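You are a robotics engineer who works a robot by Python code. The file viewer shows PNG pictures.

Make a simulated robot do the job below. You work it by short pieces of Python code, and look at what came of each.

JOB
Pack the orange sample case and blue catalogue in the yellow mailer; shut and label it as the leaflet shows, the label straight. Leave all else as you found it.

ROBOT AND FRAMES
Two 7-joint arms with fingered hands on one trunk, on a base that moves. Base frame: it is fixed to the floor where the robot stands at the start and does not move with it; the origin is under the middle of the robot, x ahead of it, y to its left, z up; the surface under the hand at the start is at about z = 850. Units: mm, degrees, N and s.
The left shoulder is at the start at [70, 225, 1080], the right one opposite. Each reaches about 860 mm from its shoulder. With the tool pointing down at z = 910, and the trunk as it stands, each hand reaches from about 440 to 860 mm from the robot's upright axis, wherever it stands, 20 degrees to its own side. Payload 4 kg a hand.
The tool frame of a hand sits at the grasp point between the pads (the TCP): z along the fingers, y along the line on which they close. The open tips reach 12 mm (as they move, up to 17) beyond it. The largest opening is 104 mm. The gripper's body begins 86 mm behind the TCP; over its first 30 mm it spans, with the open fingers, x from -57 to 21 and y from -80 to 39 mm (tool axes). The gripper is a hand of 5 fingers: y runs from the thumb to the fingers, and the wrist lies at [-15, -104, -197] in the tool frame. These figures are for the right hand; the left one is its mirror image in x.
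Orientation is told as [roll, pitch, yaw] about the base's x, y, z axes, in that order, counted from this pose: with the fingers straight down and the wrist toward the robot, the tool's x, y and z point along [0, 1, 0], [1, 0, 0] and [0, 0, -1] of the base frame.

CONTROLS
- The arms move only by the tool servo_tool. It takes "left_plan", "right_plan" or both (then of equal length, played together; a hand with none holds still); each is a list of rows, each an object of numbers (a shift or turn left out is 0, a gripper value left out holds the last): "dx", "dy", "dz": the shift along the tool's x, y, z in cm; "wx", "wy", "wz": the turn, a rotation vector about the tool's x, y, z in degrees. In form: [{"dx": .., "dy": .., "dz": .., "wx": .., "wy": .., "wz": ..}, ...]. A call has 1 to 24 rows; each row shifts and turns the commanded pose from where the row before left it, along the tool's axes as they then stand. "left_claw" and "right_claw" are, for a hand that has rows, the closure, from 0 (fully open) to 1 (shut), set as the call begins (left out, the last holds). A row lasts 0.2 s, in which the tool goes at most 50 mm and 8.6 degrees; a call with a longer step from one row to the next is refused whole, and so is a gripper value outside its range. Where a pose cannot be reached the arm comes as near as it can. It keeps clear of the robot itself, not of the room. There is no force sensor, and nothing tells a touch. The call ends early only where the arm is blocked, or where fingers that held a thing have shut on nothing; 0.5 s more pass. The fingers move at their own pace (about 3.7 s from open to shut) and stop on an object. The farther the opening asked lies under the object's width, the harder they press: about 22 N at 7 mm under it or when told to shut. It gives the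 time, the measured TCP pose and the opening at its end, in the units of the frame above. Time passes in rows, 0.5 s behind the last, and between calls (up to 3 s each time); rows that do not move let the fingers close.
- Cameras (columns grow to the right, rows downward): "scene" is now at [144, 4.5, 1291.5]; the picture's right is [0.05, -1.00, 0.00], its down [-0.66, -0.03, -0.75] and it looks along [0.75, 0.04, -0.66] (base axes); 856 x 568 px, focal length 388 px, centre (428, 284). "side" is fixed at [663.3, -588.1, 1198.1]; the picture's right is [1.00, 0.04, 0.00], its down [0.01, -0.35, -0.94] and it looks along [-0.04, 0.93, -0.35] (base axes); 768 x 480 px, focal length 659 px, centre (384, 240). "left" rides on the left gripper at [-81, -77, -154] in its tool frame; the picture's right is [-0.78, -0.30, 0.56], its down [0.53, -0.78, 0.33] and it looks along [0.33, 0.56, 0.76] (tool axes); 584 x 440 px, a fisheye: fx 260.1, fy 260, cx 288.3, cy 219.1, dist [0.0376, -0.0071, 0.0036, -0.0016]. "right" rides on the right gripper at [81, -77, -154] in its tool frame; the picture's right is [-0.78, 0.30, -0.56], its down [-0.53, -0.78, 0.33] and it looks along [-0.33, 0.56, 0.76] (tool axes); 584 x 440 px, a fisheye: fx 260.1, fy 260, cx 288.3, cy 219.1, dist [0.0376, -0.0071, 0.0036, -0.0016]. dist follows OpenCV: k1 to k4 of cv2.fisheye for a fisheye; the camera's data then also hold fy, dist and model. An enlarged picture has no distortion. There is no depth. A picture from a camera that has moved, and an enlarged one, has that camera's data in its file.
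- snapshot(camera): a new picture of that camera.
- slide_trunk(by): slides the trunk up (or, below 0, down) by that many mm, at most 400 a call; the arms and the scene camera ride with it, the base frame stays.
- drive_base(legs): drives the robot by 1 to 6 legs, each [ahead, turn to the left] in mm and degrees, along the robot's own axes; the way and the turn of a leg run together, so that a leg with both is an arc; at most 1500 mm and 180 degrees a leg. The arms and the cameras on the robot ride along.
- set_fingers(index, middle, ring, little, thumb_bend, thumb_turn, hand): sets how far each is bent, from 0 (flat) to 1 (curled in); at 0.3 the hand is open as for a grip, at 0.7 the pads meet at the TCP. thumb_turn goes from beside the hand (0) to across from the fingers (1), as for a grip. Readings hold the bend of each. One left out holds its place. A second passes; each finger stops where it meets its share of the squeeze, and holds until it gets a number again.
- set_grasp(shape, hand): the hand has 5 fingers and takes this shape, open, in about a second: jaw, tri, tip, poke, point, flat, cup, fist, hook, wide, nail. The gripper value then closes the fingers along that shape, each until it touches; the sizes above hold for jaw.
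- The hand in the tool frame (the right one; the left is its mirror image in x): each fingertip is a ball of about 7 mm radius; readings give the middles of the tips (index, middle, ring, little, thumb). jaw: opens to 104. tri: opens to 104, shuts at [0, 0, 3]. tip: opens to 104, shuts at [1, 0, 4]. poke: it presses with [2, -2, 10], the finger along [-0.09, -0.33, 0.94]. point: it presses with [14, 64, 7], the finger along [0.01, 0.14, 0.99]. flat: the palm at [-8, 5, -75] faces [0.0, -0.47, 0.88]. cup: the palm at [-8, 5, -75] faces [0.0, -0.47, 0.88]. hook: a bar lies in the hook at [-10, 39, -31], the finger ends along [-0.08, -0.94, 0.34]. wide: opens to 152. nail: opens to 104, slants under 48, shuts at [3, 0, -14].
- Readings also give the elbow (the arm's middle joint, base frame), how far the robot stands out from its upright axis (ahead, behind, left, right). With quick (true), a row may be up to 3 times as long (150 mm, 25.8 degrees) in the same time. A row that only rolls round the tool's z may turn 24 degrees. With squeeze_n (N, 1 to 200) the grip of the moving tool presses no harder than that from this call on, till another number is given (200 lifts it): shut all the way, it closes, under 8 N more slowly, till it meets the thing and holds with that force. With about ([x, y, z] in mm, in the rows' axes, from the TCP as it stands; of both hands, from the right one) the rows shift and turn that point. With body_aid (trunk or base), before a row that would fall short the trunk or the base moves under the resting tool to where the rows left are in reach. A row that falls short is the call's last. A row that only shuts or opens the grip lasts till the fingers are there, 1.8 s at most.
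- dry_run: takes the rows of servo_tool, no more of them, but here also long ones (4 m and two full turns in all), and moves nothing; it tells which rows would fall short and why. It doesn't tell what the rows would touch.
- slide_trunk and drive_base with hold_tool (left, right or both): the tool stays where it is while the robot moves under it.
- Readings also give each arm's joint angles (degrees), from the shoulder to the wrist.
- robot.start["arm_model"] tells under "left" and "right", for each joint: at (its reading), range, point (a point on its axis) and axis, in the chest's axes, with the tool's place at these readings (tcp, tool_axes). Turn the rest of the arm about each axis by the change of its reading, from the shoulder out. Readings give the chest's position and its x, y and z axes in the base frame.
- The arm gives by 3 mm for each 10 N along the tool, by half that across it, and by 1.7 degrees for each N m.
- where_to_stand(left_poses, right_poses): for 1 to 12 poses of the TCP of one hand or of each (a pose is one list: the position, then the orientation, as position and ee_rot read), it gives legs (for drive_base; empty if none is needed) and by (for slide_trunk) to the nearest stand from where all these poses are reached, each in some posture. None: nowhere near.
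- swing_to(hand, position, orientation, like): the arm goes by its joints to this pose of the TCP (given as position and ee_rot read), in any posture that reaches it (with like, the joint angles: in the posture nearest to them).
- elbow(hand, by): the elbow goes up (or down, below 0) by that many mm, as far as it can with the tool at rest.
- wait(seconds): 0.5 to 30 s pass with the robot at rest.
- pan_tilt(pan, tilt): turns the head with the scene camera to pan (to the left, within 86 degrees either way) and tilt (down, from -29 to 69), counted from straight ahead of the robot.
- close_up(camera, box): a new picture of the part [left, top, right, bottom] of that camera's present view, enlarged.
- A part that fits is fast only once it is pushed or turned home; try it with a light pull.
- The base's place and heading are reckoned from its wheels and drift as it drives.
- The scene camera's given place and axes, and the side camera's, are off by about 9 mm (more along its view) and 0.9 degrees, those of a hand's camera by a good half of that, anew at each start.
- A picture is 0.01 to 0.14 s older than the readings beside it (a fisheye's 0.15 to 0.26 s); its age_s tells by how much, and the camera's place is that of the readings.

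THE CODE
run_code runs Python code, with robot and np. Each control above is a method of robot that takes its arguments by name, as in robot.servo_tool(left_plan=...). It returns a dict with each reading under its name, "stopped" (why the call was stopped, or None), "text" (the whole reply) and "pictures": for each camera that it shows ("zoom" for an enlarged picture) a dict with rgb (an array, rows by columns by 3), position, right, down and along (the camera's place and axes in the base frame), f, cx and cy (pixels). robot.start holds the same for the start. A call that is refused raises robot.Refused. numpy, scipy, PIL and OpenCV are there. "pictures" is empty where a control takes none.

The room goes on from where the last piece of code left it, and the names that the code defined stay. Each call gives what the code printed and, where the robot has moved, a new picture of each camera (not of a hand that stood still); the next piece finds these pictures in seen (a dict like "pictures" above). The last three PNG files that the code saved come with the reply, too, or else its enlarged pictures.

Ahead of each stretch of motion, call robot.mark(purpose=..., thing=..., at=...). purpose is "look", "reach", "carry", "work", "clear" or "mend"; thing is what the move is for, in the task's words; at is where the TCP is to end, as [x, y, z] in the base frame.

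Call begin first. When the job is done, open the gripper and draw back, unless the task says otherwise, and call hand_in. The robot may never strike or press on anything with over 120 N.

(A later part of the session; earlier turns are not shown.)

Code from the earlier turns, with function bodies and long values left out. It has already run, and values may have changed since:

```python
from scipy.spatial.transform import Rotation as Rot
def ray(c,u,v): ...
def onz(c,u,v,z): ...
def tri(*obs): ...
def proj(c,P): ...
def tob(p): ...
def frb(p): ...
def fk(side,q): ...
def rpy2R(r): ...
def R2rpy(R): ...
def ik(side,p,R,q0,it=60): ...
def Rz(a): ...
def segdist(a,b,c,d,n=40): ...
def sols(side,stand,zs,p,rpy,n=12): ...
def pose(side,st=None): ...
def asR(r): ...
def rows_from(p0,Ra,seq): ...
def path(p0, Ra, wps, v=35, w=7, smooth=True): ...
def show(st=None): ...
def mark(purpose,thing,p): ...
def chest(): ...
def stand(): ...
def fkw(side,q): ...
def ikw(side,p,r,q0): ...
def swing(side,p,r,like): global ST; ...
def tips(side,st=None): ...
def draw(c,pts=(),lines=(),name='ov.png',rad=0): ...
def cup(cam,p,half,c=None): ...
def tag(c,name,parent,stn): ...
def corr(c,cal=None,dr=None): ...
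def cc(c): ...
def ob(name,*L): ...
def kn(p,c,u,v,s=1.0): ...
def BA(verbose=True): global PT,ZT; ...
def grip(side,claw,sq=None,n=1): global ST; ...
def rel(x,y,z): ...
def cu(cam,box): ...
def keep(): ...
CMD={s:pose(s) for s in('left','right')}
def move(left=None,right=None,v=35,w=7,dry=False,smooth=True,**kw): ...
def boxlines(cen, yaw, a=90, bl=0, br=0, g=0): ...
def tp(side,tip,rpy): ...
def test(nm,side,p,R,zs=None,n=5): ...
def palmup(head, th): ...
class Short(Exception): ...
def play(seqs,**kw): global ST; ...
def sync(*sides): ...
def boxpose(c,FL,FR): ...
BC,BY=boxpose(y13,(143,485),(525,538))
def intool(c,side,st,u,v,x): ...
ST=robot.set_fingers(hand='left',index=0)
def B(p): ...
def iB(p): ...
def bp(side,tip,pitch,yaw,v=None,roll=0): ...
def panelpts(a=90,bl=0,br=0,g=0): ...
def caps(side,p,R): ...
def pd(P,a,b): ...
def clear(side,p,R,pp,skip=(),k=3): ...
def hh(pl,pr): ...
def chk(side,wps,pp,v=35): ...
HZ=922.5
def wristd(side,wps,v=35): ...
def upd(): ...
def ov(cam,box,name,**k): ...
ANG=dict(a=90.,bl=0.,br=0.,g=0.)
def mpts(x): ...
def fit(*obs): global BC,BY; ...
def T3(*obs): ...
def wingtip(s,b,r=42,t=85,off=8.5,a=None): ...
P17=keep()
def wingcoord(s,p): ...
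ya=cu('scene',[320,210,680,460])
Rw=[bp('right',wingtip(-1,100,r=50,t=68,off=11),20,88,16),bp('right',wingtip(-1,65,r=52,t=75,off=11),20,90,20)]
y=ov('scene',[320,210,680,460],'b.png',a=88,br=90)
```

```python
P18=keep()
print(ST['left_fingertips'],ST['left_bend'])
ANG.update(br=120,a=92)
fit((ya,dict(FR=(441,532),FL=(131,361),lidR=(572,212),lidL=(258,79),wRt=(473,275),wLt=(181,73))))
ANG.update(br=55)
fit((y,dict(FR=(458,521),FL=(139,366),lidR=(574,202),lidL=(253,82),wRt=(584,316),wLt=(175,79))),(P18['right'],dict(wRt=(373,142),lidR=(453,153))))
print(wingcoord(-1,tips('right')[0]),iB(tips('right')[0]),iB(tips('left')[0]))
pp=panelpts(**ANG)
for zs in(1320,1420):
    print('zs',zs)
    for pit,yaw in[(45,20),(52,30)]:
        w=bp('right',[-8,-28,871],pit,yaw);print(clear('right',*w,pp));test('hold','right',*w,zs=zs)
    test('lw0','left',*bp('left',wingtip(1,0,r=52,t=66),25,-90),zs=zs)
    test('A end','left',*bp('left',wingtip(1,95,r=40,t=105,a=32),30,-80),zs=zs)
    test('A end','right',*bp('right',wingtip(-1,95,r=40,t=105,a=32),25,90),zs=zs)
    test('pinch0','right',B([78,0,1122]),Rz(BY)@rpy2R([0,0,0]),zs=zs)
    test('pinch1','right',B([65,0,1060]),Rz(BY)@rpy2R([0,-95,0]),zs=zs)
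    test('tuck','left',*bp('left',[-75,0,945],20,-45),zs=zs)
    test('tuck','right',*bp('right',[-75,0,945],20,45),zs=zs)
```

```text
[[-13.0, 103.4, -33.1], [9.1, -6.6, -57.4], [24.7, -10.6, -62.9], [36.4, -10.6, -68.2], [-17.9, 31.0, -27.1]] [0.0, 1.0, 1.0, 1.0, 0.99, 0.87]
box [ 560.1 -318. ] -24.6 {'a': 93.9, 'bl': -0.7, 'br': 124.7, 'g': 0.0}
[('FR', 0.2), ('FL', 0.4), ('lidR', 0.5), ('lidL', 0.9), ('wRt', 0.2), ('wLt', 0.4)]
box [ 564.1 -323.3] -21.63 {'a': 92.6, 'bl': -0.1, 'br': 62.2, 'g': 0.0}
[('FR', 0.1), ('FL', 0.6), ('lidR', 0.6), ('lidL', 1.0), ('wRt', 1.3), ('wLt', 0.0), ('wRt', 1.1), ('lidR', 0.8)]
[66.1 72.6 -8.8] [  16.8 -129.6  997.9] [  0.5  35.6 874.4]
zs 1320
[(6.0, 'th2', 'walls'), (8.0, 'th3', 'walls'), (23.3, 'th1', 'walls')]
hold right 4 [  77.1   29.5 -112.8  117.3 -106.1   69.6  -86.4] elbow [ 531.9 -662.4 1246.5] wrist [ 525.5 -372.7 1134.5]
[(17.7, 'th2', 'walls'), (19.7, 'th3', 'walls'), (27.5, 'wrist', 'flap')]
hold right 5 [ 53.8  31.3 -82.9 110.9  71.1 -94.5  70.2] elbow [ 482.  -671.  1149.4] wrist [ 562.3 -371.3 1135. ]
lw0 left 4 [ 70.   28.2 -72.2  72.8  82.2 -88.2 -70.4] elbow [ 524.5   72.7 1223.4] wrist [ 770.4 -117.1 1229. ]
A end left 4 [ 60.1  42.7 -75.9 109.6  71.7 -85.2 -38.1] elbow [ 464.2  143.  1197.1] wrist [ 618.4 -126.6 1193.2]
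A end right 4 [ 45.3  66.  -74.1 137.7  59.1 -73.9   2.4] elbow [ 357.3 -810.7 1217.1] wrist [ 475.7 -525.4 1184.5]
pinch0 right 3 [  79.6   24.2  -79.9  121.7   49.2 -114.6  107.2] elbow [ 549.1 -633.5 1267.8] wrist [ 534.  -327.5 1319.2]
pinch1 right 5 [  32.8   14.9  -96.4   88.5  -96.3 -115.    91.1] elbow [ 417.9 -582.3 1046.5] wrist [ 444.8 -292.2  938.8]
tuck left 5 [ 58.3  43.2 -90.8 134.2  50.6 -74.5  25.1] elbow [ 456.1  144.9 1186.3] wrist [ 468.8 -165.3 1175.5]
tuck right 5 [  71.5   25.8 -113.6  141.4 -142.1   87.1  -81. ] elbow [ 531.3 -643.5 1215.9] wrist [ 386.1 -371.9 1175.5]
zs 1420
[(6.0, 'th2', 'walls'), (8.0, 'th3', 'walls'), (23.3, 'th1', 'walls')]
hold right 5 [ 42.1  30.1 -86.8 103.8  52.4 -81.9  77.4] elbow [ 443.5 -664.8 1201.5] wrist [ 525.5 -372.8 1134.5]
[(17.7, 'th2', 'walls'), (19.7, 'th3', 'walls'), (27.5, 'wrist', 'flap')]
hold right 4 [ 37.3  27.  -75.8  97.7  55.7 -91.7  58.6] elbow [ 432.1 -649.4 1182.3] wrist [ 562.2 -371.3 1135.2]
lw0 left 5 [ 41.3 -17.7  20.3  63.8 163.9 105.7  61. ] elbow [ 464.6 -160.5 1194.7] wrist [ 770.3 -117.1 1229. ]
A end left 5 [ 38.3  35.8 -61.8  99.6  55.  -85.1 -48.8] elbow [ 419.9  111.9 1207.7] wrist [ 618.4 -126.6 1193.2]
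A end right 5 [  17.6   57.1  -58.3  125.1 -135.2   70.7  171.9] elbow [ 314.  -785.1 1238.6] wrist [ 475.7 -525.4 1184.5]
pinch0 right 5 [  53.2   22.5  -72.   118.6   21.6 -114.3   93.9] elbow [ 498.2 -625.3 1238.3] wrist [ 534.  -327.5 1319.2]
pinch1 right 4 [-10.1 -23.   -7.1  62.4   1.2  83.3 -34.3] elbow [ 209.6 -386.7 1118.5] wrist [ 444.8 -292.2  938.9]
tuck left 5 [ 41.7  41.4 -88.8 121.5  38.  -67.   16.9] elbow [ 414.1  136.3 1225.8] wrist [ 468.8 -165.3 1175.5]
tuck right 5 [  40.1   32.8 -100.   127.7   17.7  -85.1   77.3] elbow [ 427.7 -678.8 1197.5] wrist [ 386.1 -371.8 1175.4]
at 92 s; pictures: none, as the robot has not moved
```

```python
upd()
def chk2(Lw,Rw,pp,v=35):
    nl,sl=path(*CMD['left'],Lw,v);nr,sr=path(*CMD['right'],Rw,v);n=max(nl,nr)
    for a,b in zip(sl(n),sr(n)): print(clear('left',*a,pp,k=1)[0],clear('right',*b,pp,k=1)[0],hh(a,b))
Lw=[bp('left',[-3,42,945],38,-38,25),bp('left',[20,140,1000],30,-60),bp('left',[62,200,997],25,-80),bp('left',[100,188,990],25,-90),bp('left',wingtip(1,0,r=54,t=65,off=15),25,-90,20)]
Rw=[bp('right',[0,-112,998],24,82,12),bp('right',[-8,-45,960],42,45),bp('right',[-8,-28,895],52,30,22),bp('right',[-8,-28,866],52,30,9)]
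chk2(Lw,Rw,pp);move(left=Lw,right=Rw,dry=True)
```

```text
(22.4, 'th2', 'walls') (6.9, 'tip', 'wr') (172, 'palm1', 'tip')
(40.0, 'th3', 'walls') (12.7, 'idx', 'wr') (166, 'idx', 'tip')
(56.0, 'th3', 'walls') (19.0, 'idx', 'wr') (157, 'idx', 'tip')
(61.7, 'palm2', 'lid') (15.9, 'ring', 'wr') (151, 'idx', 'tip')
(57.2, 'tip', 'walls') (5.8, 'ring', 'wr') (156, 'tip', 'tip')
(54.6, 'lit', 'wl') (3.2, 'lit', 'wr') (170, 'cam', 'cam')
(53.8, 'lit', 'wl') (5.0, 'lit', 'wr') (179, 'cam', 'cam')
(56.3, 'ring', 'wl') (16.4, 'lit', 'wr') (184, 'cam', 'cam')
(45.7, 'tip', 'wl') (26.5, 'lit', 'wr') (192, 'cam', 'cam')
(38.5, 'tip', 'wl') (35.3, 'palm2', 'wr') (204, 'cam', 'cam')
(39.0, 'tip', 'wl') (39.5, 'th3', 'walls') (215, 'palm1', 'cam')
(38.1, 'tip', 'wl') (27.9, 'th3', 'walls') (216, 'palm1', 'cam')
(34.2, 'tip', 'wl') (21.3, 'th2', 'walls') (221, 'idx', 'cam')
(25.9, 'tip', 'wl') (15.0, 'th2', 'walls') (212, 'idx', 'cam')
(10.1, 'tip', 'wl') (11.5, 'th2', 'walls') (192, 'idx', 'cam')
15 rows every row is in reach
left fingertips at the last pose, as now bent (base frame): [[742.0, -2.0, 988.0], [771.0, 84.0, 1056.0], [787.0, 83.0, 1063.0], [799.0, 80.0, 1066.0], [742.0, 65.0, 1013.0]]
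right fingertips at the last pose, as now bent (base frame): [[621.0, -176.0, 867.0], [591.0, -217.0, 968.0], [600.0, -231.0, 974.0], [607.0, -239.0, 976.0], [586.0, -186.0, 921.0]]
at 92 s; pictures: scene, side
```

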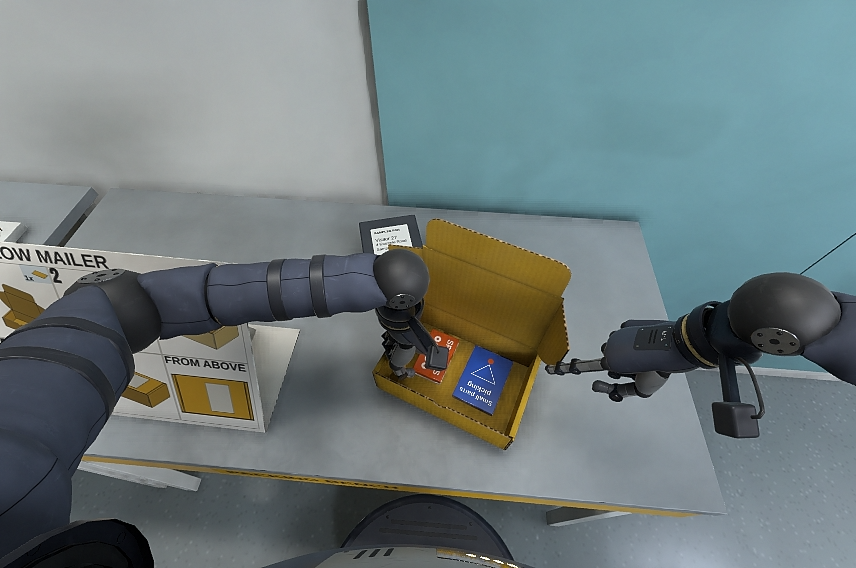

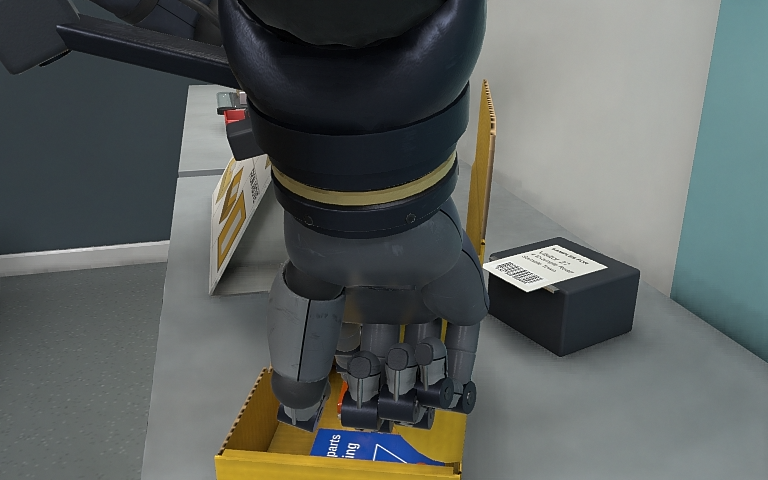

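```python
Rw=[bp('right',[-5,-115,998],24,82,12),bp('right',[-22,-50,965],42,45),bp('right',[-8,-28,895],52,30,22),bp('right',[-8,-28,866],52,30,9)]
mark('reach','yellow mailer left wing',Lw[-1][0])
move(left=Lw,right=Rw)
print(iB(tips('left')[0]),iB(tips('right')[0]),ST['left_fingertips'][0],ST['right_fingertips'][0],pose('right')[0]-CMD['right'][0])
y=ov('scene',[320,210,680,460],'a.png',**ANG)
```

```text
left [ 762.1 -117.2 1001. ] [   0.2   24.8 -111.6] open 50.7 elbow [ 527.6   69.9 1229.8] q [ 70.3  27.8 -73.   69.7  82.8 -87.1 -73.2]
right [ 463.6 -371.3  928.8] [ 0.  50.5  8.1] open 47.4 elbow [ 487.2 -676.6 1160.8] q [ 56.3  32.3 -86.8 112.9  71.  -91.4  72.6]
t 96.5 stopped None chest [ 172.  -293.8 1321.1]
[ 95.4 166.8 983.5] [-12.9 -31.1 870.9] [-12.7, 96.1, -25.2] [12.8, 95.3, -24.6] [-0.8 -0.3  1.6]
at 96 s; pictures: scene, right, left, side, a.png
```

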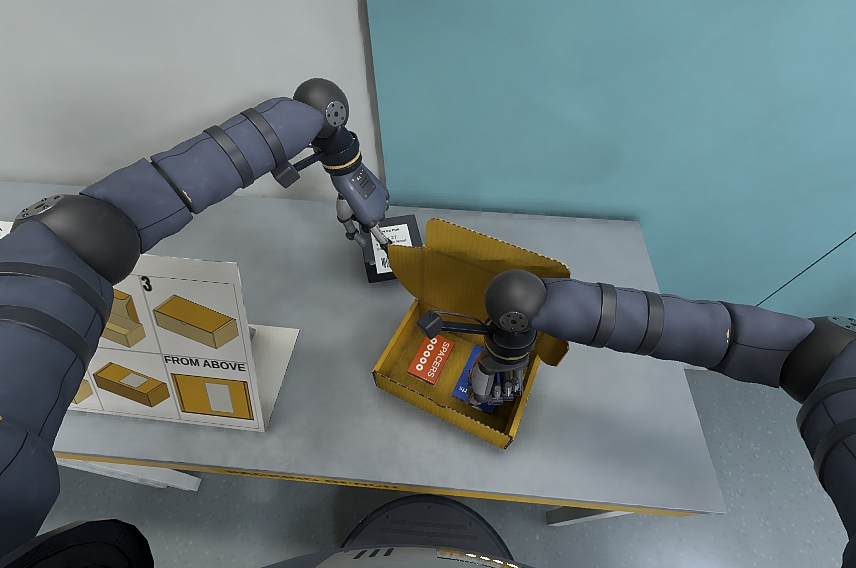

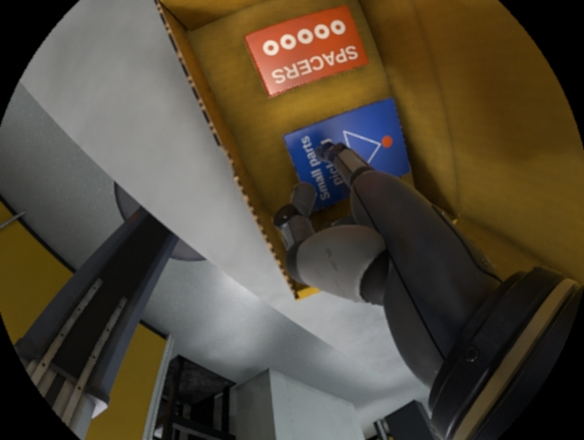

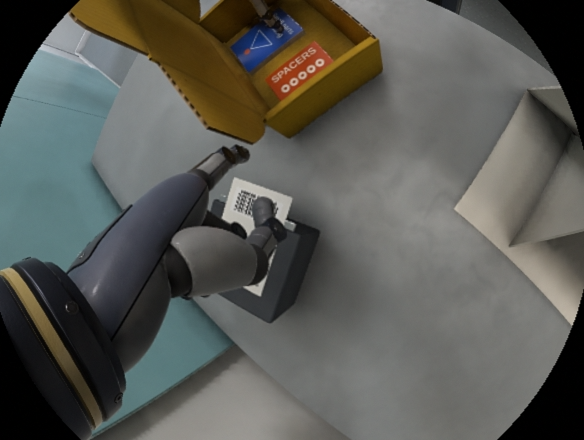

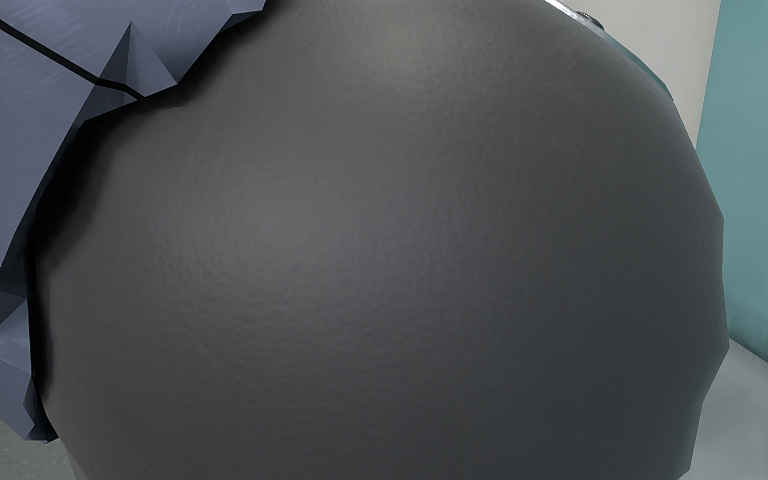

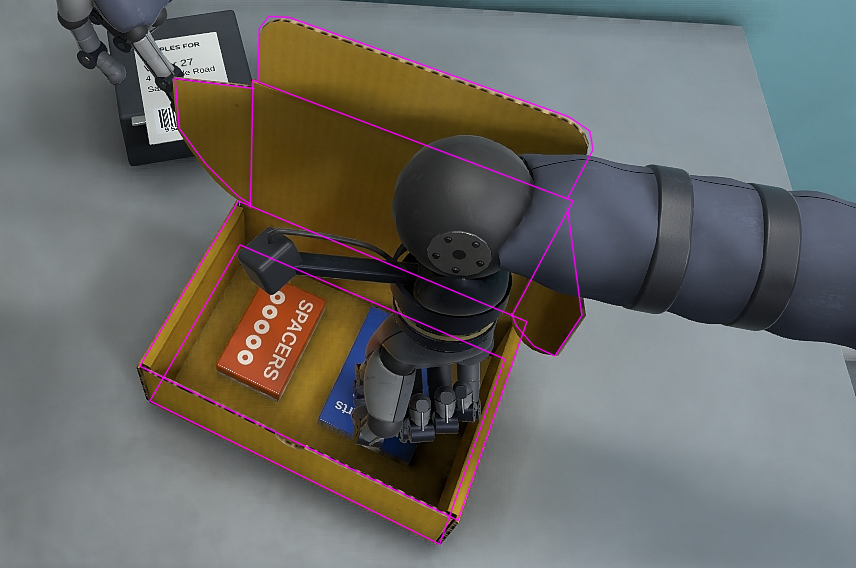

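```python
P19=keep();upd()
Lw=[bp('left',wingtip(1,b,r=r,t=t,off=9.5,a=a),25,-90,v) for b,a,r,t,v in ((0,92.6,53,66,4),(12,87,53,66,10),(27,83,53,66,10),(45,82,52,66,10),(63,83,51,66,10),(80,86,50,67,10))]
mark('work','yellow mailer left wing',Lw[-1][0])
move(left=Lw,right=[(CMD['right'][0]+[0,0,-4],None,3),(CMD['right'][0]+[0,0,-5],None,.11)])
print(iB(tips('left')[0]),iB(tips('right')[0]),ST['right_fingertips'][0],pose('right')[0]-CMD['right'][0])
y=ov('scene',[320,210,680,460],'a.png',a=86,bl=80,br=62)
```

```text
left [ 678.4 -133.7 1004.1] [   0.2   24.9 -111.7] open 49.0 elbow [ 500.   113.1 1216.8] q [ 67.   35.9 -73.8  93.2  81.9 -86.5 -58.2]
right [ 465.  -370.6  928.3] [ 0.6 49.6  8.7] open 47.2 elbow [ 485.7 -677.1 1156.3] q [ 56.   32.6 -86.9 113.4  69.8 -90.6  72.6]
t 99.4 stopped None chest [ 170.4 -294.  1321.1]
[ 32.1 125.  984. ] [-11.  -30.  870.1] [11.6, 96.5, -23.4] [0.6 0.4 6.1]
at 100 s; pictures: scene, left, side, a.png
```

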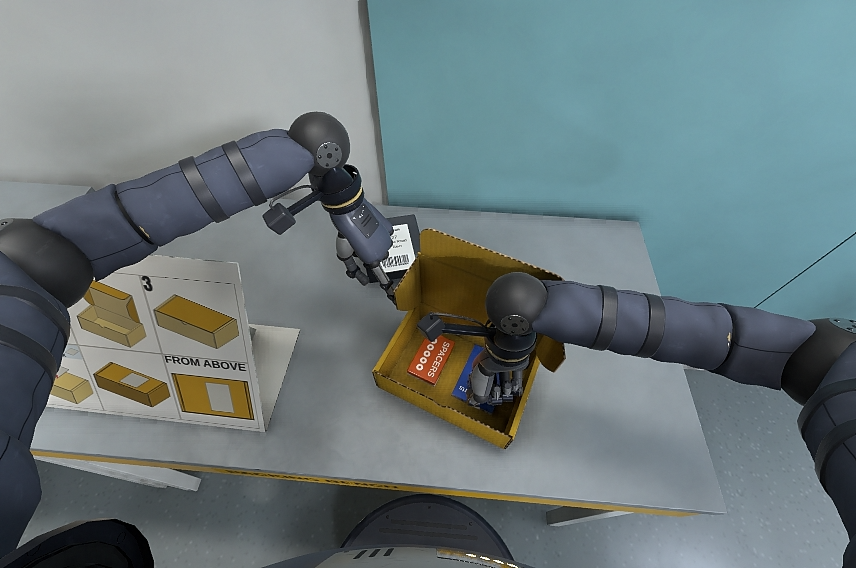

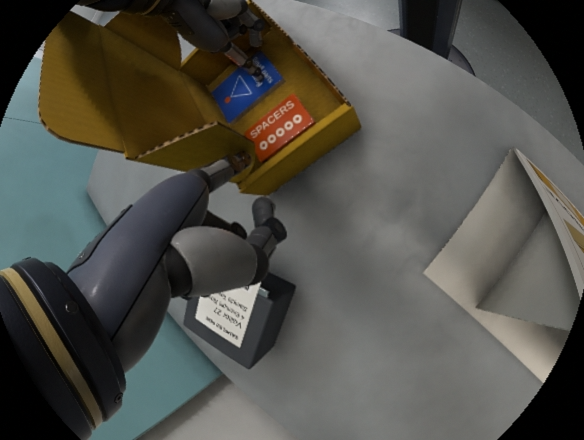

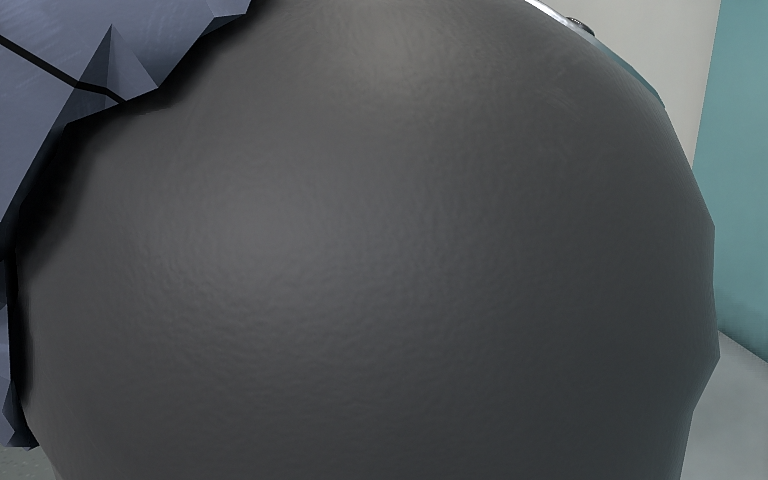

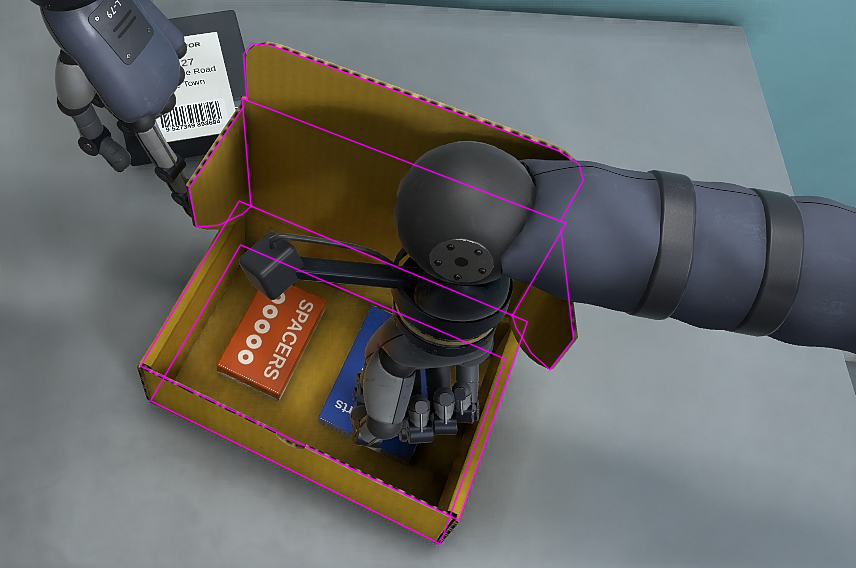

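```python
P20=keep()
Lw=[bp('left',wingtip(1,b,r=r,t=t,off=9.5,a=a),25,yw,10) for b,a,r,t,yw in ((95,88,49,68,-88),(109,89,48,68,-85),(122,90,48,68,-82))]
print(clear('left',*Lw[-1][:2],panelpts(a=90,bl=122,br=62)),hh(Lw[-1],CMD['right']))
mark('work','yellow mailer left wing',Lw[-1][0])
move(left=Lw)
ya=cu('scene',[320,210,680,460])
Lw=[bp('left',wingtip(1,b,r=r,t=t,off=9.5,a=a),25,yw,16) for b,a,r,t,yw in ((98,90,47,68,-85),(72,90,46,68,-88),(42,90,44,80,-88))]
mark('clear','yellow mailer left wing',Lw[-1][0])
move(left=Lw)
y=ov('scene',[320,210,680,460],'b.png',a=90,bl=61,br=62)
draw(cc(ya),lines=boxlines(BC,BY,a=90,bl=122,br=62),name='a.png')
```

```text
[(4.0, 'tip', 'wl'), (10.2, 'idx', 'wl'), (16.3, 'palm2', 'lid')] (86, 'palm1', 'cam')
left [ 658.9 -161.6 1007.8] [   0.2   25.1 -104.2] open 51.9 elbow [ 504.2  100.4 1210.6] q [ 66.3  34.  -73.9  97.1  79.3 -86.1 -44.9]
right [ 463.6 -369.9  926.5] [ 0.6 49.6  8.7] open 48.3 elbow [ 485.7 -677.1 1156.3] q [ 56.   32.5 -87.  113.3  69.7 -90.5  72.6]
t 101.8 stopped None chest [ 170.1 -293.5 1321.1]
left [ 712.4 -124.2 1020.7] [   0.3   24.8 -109.6] open 52.7 elbow [ 511.4  101.8 1224.6] q [ 69.1  33.7 -72.   85.3  83.  -88.4 -61.8]
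right [ 463.5 -370.1  926.5] [ 0.7 49.5  8.9] open 47.9 elbow [ 485.7 -677.1 1156.3] q [ 55.9  32.5 -87.  113.3  69.8 -90.5  72.5]
t 103.3 stopped None chest [ 170.2 -294.  1321.1]
at 103 s; pictures: scene, left, side, b.png, a.png
```

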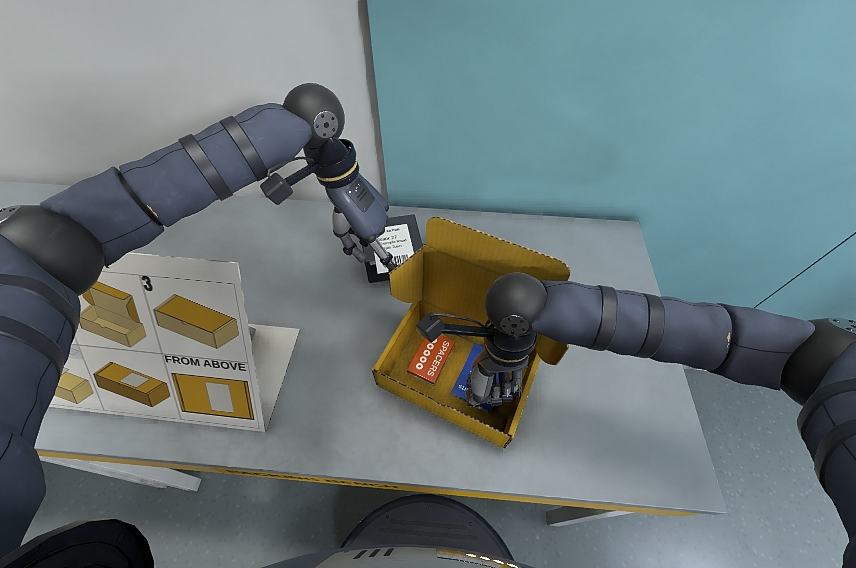

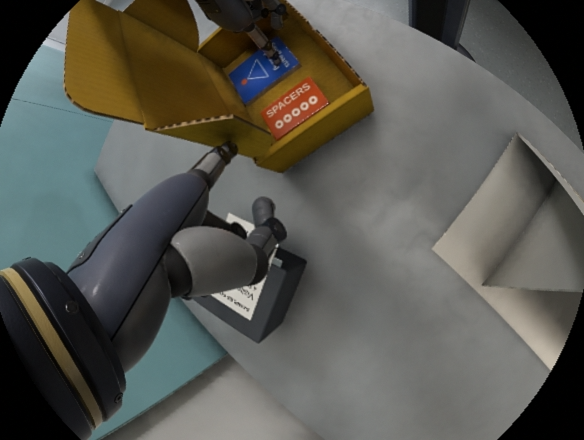

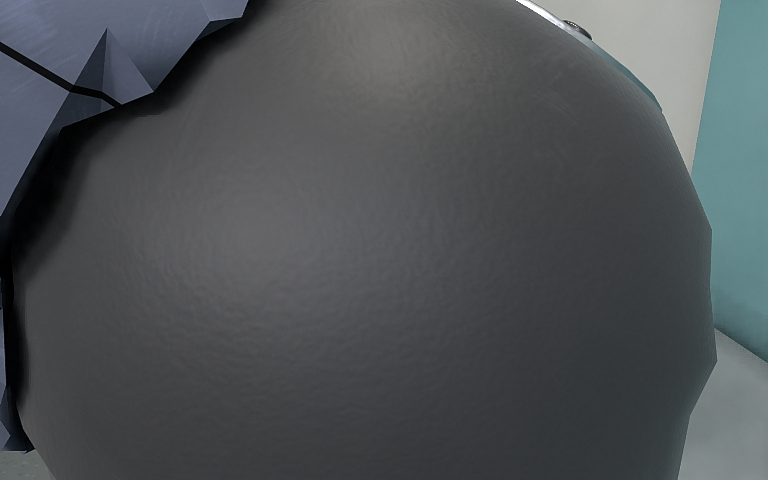

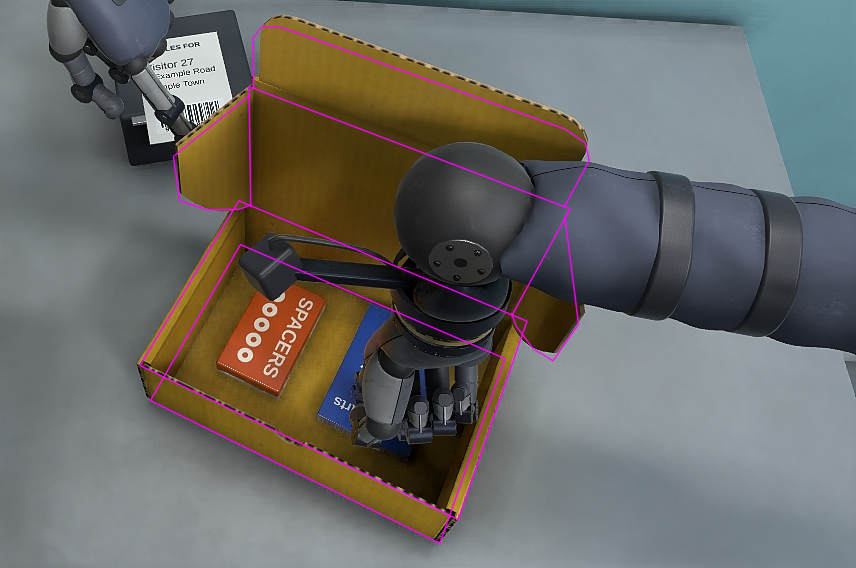

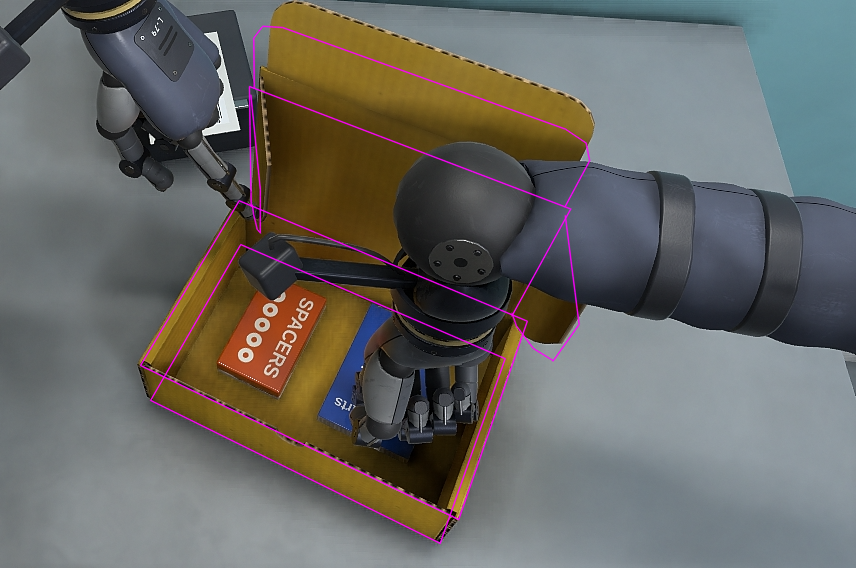

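```python
P21=keep()
ANG.update(bl=60,a=92)
fit((y,dict(FR=(456,517),FL=(138,362),lidL=(252,80),wLt=(175,148))),(P21['left'],dict(wLt=(232,115),lidL=(146,127))))
def pinchpose(dl,ph,pit,r=52,y=0,dz=0):
    d=np.radians(dl);f=np.radians(ph);p=np.array([76+149*np.sin(d)-r*np.sin(f),y,HZ+149*np.cos(d)+r*np.cos(f)+dz]);R=Rz(BY)@rpy2R([0,pit,0])
    return B(p)-R@[0,0,3.5],R
d0=ANG['a']-90
FOLD=[(6,8,-17),(9,28,-31),(12,48,-45),(14,68,-58),(15,86,-70),(15,100,-79)]
Rw=[bp('right',[-12,-28,945],48,28),(B([-25,-20,1070]),Rz(BY)@rpy2R([0,15,12])),(B([30,-5,1165]),Rz(BY)@rpy2R([0,-3,3])),pinchpose(d0,-d0,-5,dz=36),pinchpose(d0,-d0,-5)]
move(right=Rw,dry=True);wristd('right',Rw)
move(right=Rw+[pinchpose(*f) for f in FOLD],dry=True)
for zs in(1320,1420):
  for f in [(d0,-d0,-5)]+FOLD[1::2]: test(str(f),'right',*pinchpose(*f),zs=zs)
```

```text
box [ 565.7 -322.3] -21.81 {'a': 92.2, 'bl': 60.7, 'br': 62.2, 'g': 0.0}
[('FR', 0.3), ('FL', 0.4), ('lidL', 1.4), ('wLt', 1.2), ('wLt', 1.2), ('lidL', 2.0)]
14 rows every row is in reach
right fingertips at the last pose, as now bent (base frame): [[812.0, -156.0, 1160.0], [705.0, -167.0, 1183.0], [700.0, -183.0, 1188.0], [698.0, -194.0, 1192.0], [751.0, -141.0, 1164.0]]
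right wrist dist [375, 358, 338, 323, 315, 311, 308, 304, 303, 306, 312, 331, 347, 346]
24 rows right hand would fall short: row 20, 21, 22, 23, 24 (row 20: joint 6, 7 at its end (1 is at the shoulder); short by 5.0 mm and 3.0 degrees; another posture of the arm reaches the last pose; with body_aid the robot looks for a place from which the rows are in reach)
right fingertips at the last pose, as now bent (base frame): [[689.0, -144.0, 1158.0], [636.0, -160.0, 1062.0], [628.0, -176.0, 1060.0], [623.0, -186.0, 1061.0], [668.0, -133.0, 1099.0]]
(2.2423638719671715, -2.2423638719671715, -5) right 5 [  82.4   23.5  -83.8  122.1   46.3 -114.6  109.1] elbow [ 550.1 -630.  1281.4] wrist [ 525.2 -322.1 1314.2]
(9, 28, -31) right 3 [ 12.9  -7.1 -48.1 127.3 -58.1 -98.9  38.3] elbow [ 326.5 -462.6 1005.6] wrist [ 450.6 -292.3 1233.8]
(14, 68, -58) right 4 [ -26.1  -23.   -35.4  117.7   65.4   40.  -106.2] elbow [ 123.4 -379.6 1044.2] wrist [ 410.  -276.  1104.4]
(15, 100, -79) right 4 [  33.8   15.1  -96.   100.1  -82.9 -115.    86. ] elbow [ 419.9 -584.5 1049.8] wrist [ 417.6 -279.1  993.2]
(2.2423638719671715, -2.2423638719671715, -5) right 5 [  54.    22.   -74.3  118.7   16.7 -114.9   94.2] elbow [ 498.6 -622.7 1240.5] wrist [ 525.2 -322.1 1314.2]
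(9, 28, -31) right 5 [  35.3   16.6  -77.7  118.9  -33.1 -114.8   81.2] elbow [ 431.1 -593.4 1160. ] wrist [ 450.6 -292.3 1233.9]
(14, 68, -58) right 5 [  32.6   15.   -94.8  102.4  -61.9 -114.9   92.8] elbow [ 415.  -583.8 1146.4] wrist [ 410.  -276.  1104.4]
(15, 100, -79) right 5 [  27.2   10.4  -96.6   78.7  -81.3 -115.   103.8] elbow [ 389.3 -557.9 1127.1] wrist [ 417.6 -279.1  993.2]
at 103 s; pictures: scene, side
```

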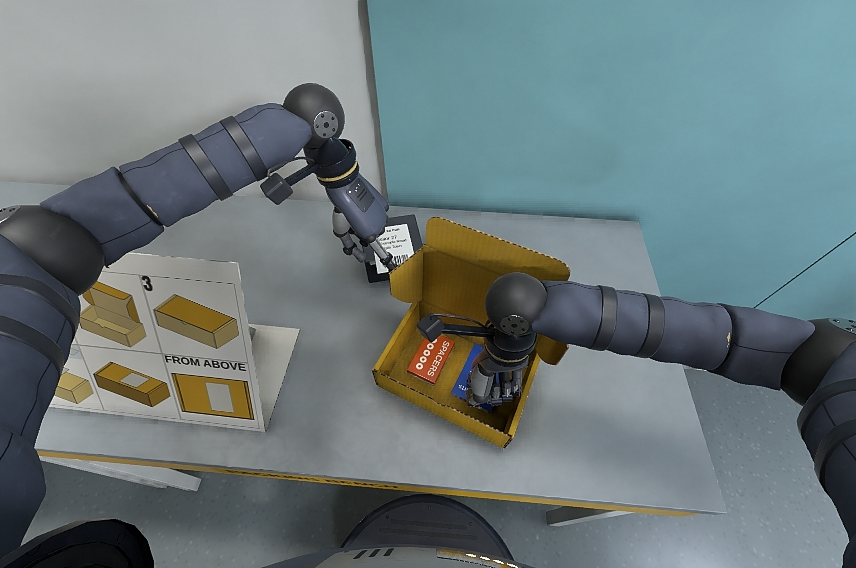

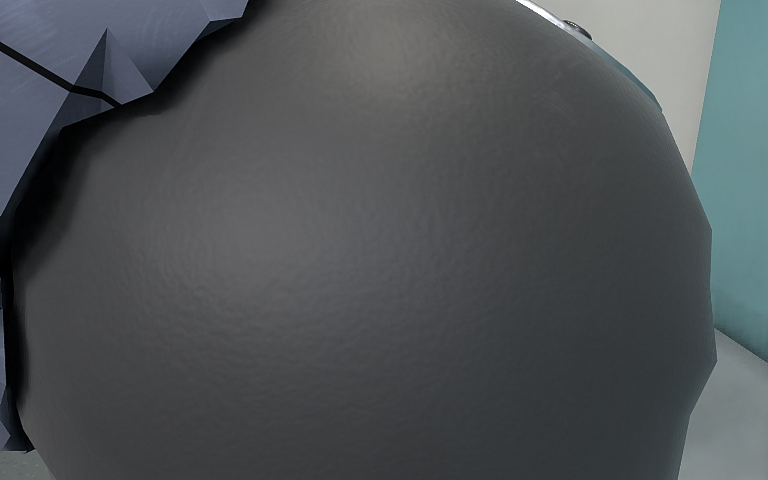

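```python
LEAN=35
def pinchpose(dl,ph,pit,r=51,y=-10,dz=0,out=0):
    d=np.radians(dl);f=np.radians(ph);r=r+out;p=np.array([76+149*np.sin(d)-r*np.sin(f),y,HZ+149*np.cos(d)+r*np.cos(f)+dz]);R=Rz(BY)@rpy2R([0,pit,0])@Rot.from_euler('y',LEAN,degrees=True).as_matrix()
    return B(p)-R@[0,0,3.5],R
Rw=[bp('right',[-12,-28,945],48,28),(B([-25,-25,1070]),Rz(BY)@rpy2R([15,15,12])),(B([30,-15,1165]),pinchpose(0,0,-3)[1]),pinchpose(d0,-d0,-3,dz=36),pinchpose(d0,-d0,-3)]
print(iB(Rw[-1][0]+Rw[-1][1]@[-15,-104,-197]))
move(right=Rw+[pinchpose(*f) for f in FOLD],dry=True);wristd('right',Rw+[pinchpose(*f) for f in FOLD])
for f in [(d0,-d0,-5)]+FOLD[1::2]: test(str(f),'right',*pinchpose(*f))
```

```text
[ -28.2 -137.3 1272.3]
27 rows right hand would fall short: row 10, 11 (row 10: joint 4 at its end (1 is at the shoulder); short by 23.0 mm and 5.0 degrees; another posture of the arm reaches the last pose; with body_aid the robot looks for a place from which the rows are in reach)
right fingertips at the last pose, as now bent (base frame): [[685.0, -173.0, 1158.0], [648.0, -205.0, 1059.0], [650.0, -221.0, 1055.0], [652.0, -233.0, 1054.0], [661.0, -169.0, 1100.0]]
right wrist dist [375, 357, 335, 316, 302, 291, 282, 273, 260, 245, 232, 223, 219, 246, 261, 262, 253, 249, 246, 249, 258, 272, 291, 314, 339, 366, 393]
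(2.2423638719671715, -2.2423638719671715, -5) right 5 [ 46.1  40.7 -56.8 139.3  19.4 -90.8 105.5] elbow [ 438.2 -720.  1148.1] wrist [ 483.3 -437.2 1268.5]
(9, 28, -31) right 5 [ 27.7  36.5 -62.2 141.8 -25.4 -84.2  93.9] elbow [ 378.6 -699.9 1081.2] wrist [ 427.  -414.7 1194.5]
(14, 68, -58) right 5 [ 16.2  37.6 -71.5 129.3 -70.6 -70.8 103.9] elbow [ 324.4 -704.7 1060.9] wrist [ 400.7 -404.2 1080.2]
(15, 100, -79) right 4 [  13.2   35.7  -73.1  111.5 -100.9  -70.6  118.9] elbow [ 311.6 -695.4 1050.8] wrist [ 413.7 -409.5  984.8]
at 103 s; pictures: scene, side
```

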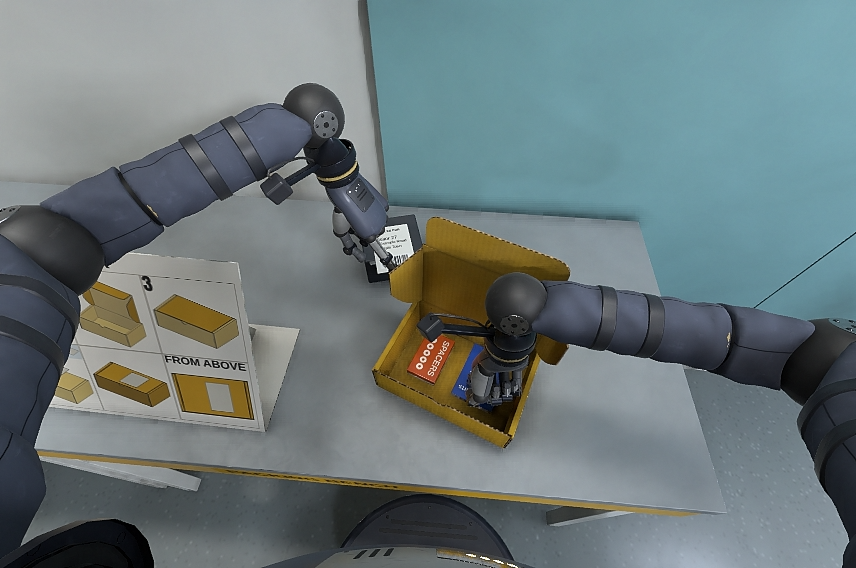

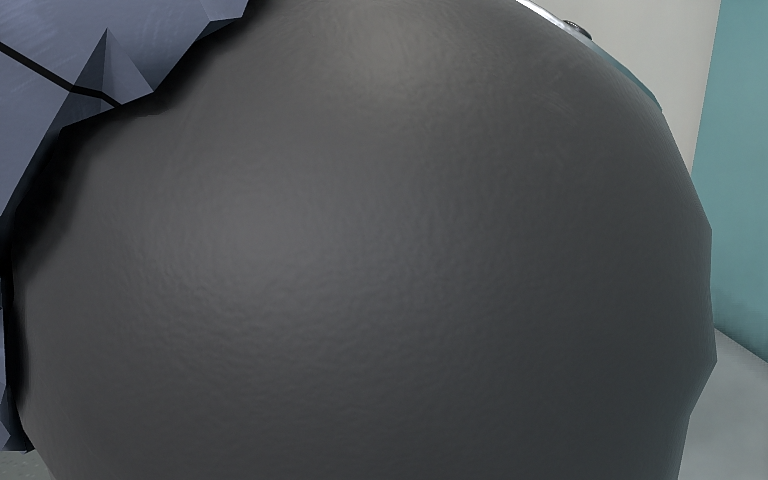

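```python
LEAN=22
mark('reach','yellow mailer front flap',pinchpose(d0,-d0,-3)[0])
ST=robot.slide_trunk(by=110,hold_tool='left');show()
CMD['right']=pose('right');sync()
Rw=[(B([-35,-20,1085]),Rz(BY)@rpy2R([8,18,12]))]
Rw2=[(B([5,-8,1165]),pinchpose(0,0,2)[1]),pinchpose(d0,-d0,-3,dz=38,y=0),pinchpose(d0,-d0,-3,y=0)]
chk('right',Rw,panelpts(**ANG))
move(right=Rw+Rw2+[pinchpose(*f,y=0) for f in FOLD],dry=True);wristd('right',Rw+Rw2+[pinchpose(*f,y=0) for f in FOLD])
print(iB(pose('right')[0]),iB(tips('right')))
```

```text
left [ 714.4 -124.1 1018.5] [   0.2   24.8 -109.6] open 50.8 elbow [ 500.5   85.2 1294.7] q [ 61.1  30.7 -76.9  76.7  77.8 -77.  -67.5]
right [ 464.  -372.2 1030.9] [ 0.1 52.2  8.4] open 47.9 elbow [ 487.2 -675.  1268.1] q [ 56.3  31.8 -88.  111.   72.  -90.4  71.3]
t 105.6 stopped None chest [ 173.5 -293.6 1429.9]
left cmd [ 712.3 -122.6 1020.2] was [ 712.3 -120.  1020.3] meas [ 714.4 -124.1 1018.5]
right cmd [ 463.5 -371.1 1032.2] was [ 464.  -372.2 1030.9] meas [ 464.  -372.2 1030.9]
right 6 rows [(48.2, 'palm2', 'flap'), (46.8, 'palm2', 'flap'), (46.6, 'palm2', 'flap'), (35.7, 'tip', 'lid'), (25.3, 'tip', 'lid'), (16.1, 'tip', 'flap')]
24 rows every row is in reach
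right fingertips at the last pose, as now bent (base frame): [[686.0, -155.0, 1159.0], [642.0, -183.0, 1061.0], [640.0, -200.0, 1058.0], [639.0, -211.0, 1058.0], [662.0, -148.0, 1100.0]]
right wrist dist [382, 368, 353, 339, 324, 310, 292, 273, 261, 264, 290, 304, 318, 313, 313, 315, 323, 337, 357, 380, 407, 436, 466, 497]
[ -75.9  -84.2 1030.9] [[ -14.1  -34.1  969.1]
 [ -35.5  -70.5 1071.4]
 [ -24.8  -84.3 1078.4]
 [ -17.2  -91.8 1080.2]
 [ -44.2  -41.9 1024.6]]
at 106 s; pictures: scene, right, side
```

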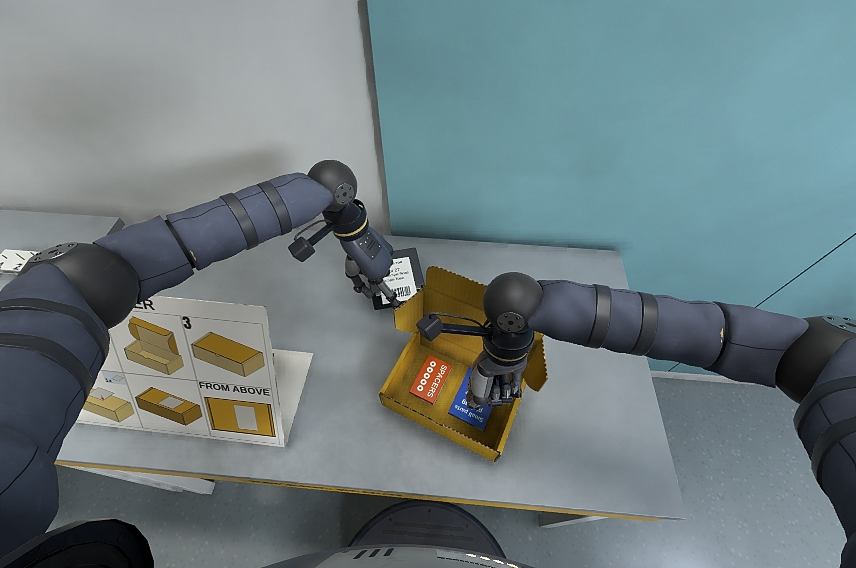

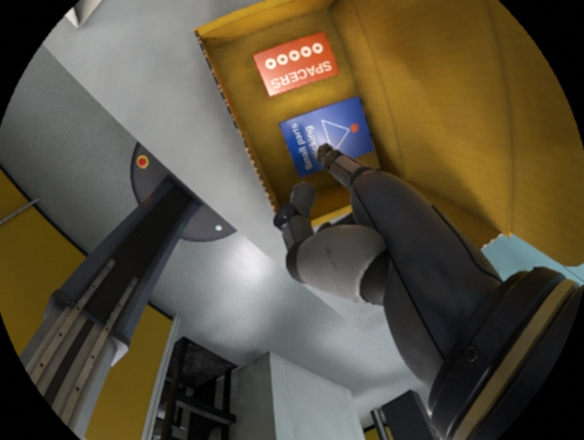

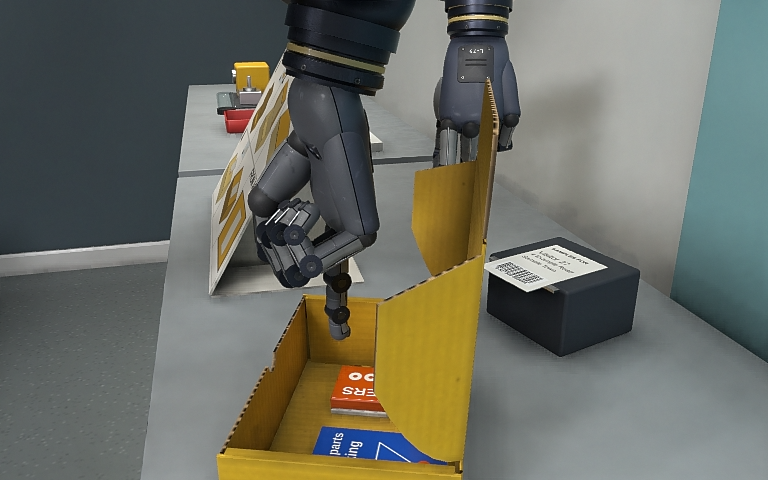

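```python
P22=keep()
ST=robot.set_grasp(shape='tri',hand='right');print(ST['right_bend'],ST['right_fingertips'])
Rw=[(B([-35,-25,1090]),Rz(BY)@rpy2R([8,20,12])),(B([-2,-8,1165]),pinchpose(0,0,4)[1]),pinchpose(d0,-d0,-3,dz=40,y=0),pinchpose(d0,-d0,-3,y=0)+(20,)]
move(right=Rw,right_claw=0.6)
print(ST['right_bend'],iB(tips('right')))
y=ov('side',[380,20,620,260],'a.png',**ANG)
```

```text
[0.28, 0.36, 0.96, 0.98, 0.34, 0.95] [[8.7, 62.5, 2.1], [-9.5, 51.3, 5.3], [-25.1, -7.8, -56.8], [-36.6, -10.1, -63.1], [4.7, -53.8, 4.6]]
left [ 714.5 -123.9 1018.8] [   0.2   24.8 -109.6] open 50.8 elbow [ 500.5   85.2 1294.7] q [ 61.1  30.7 -76.9  76.6  77.8 -77.  -67.5]
right [ 643.1 -354.7 1126.3] [ 22.2  -2.8 -21.8] open 42.0 elbow [ 479.6 -705.8 1294.6] q [ 59.7  38.  -86.6 127.8  17.  -88.2 117.4]
t 110.2 stopped None chest [ 173.8 -293.9 1431.4]
[0.54, 0.54, 0.95, 0.96, 0.54, 1.0] [[ 111.9    8.2 1127.8]
 [ 112.2   -7.3 1120.5]
 [  74.7  -45.3 1166.9]
 [  73.1  -58.9 1169.6]
 [  56.3    0.  1122.2]]
at 110 s; pictures: scene, right, side, a.png
```

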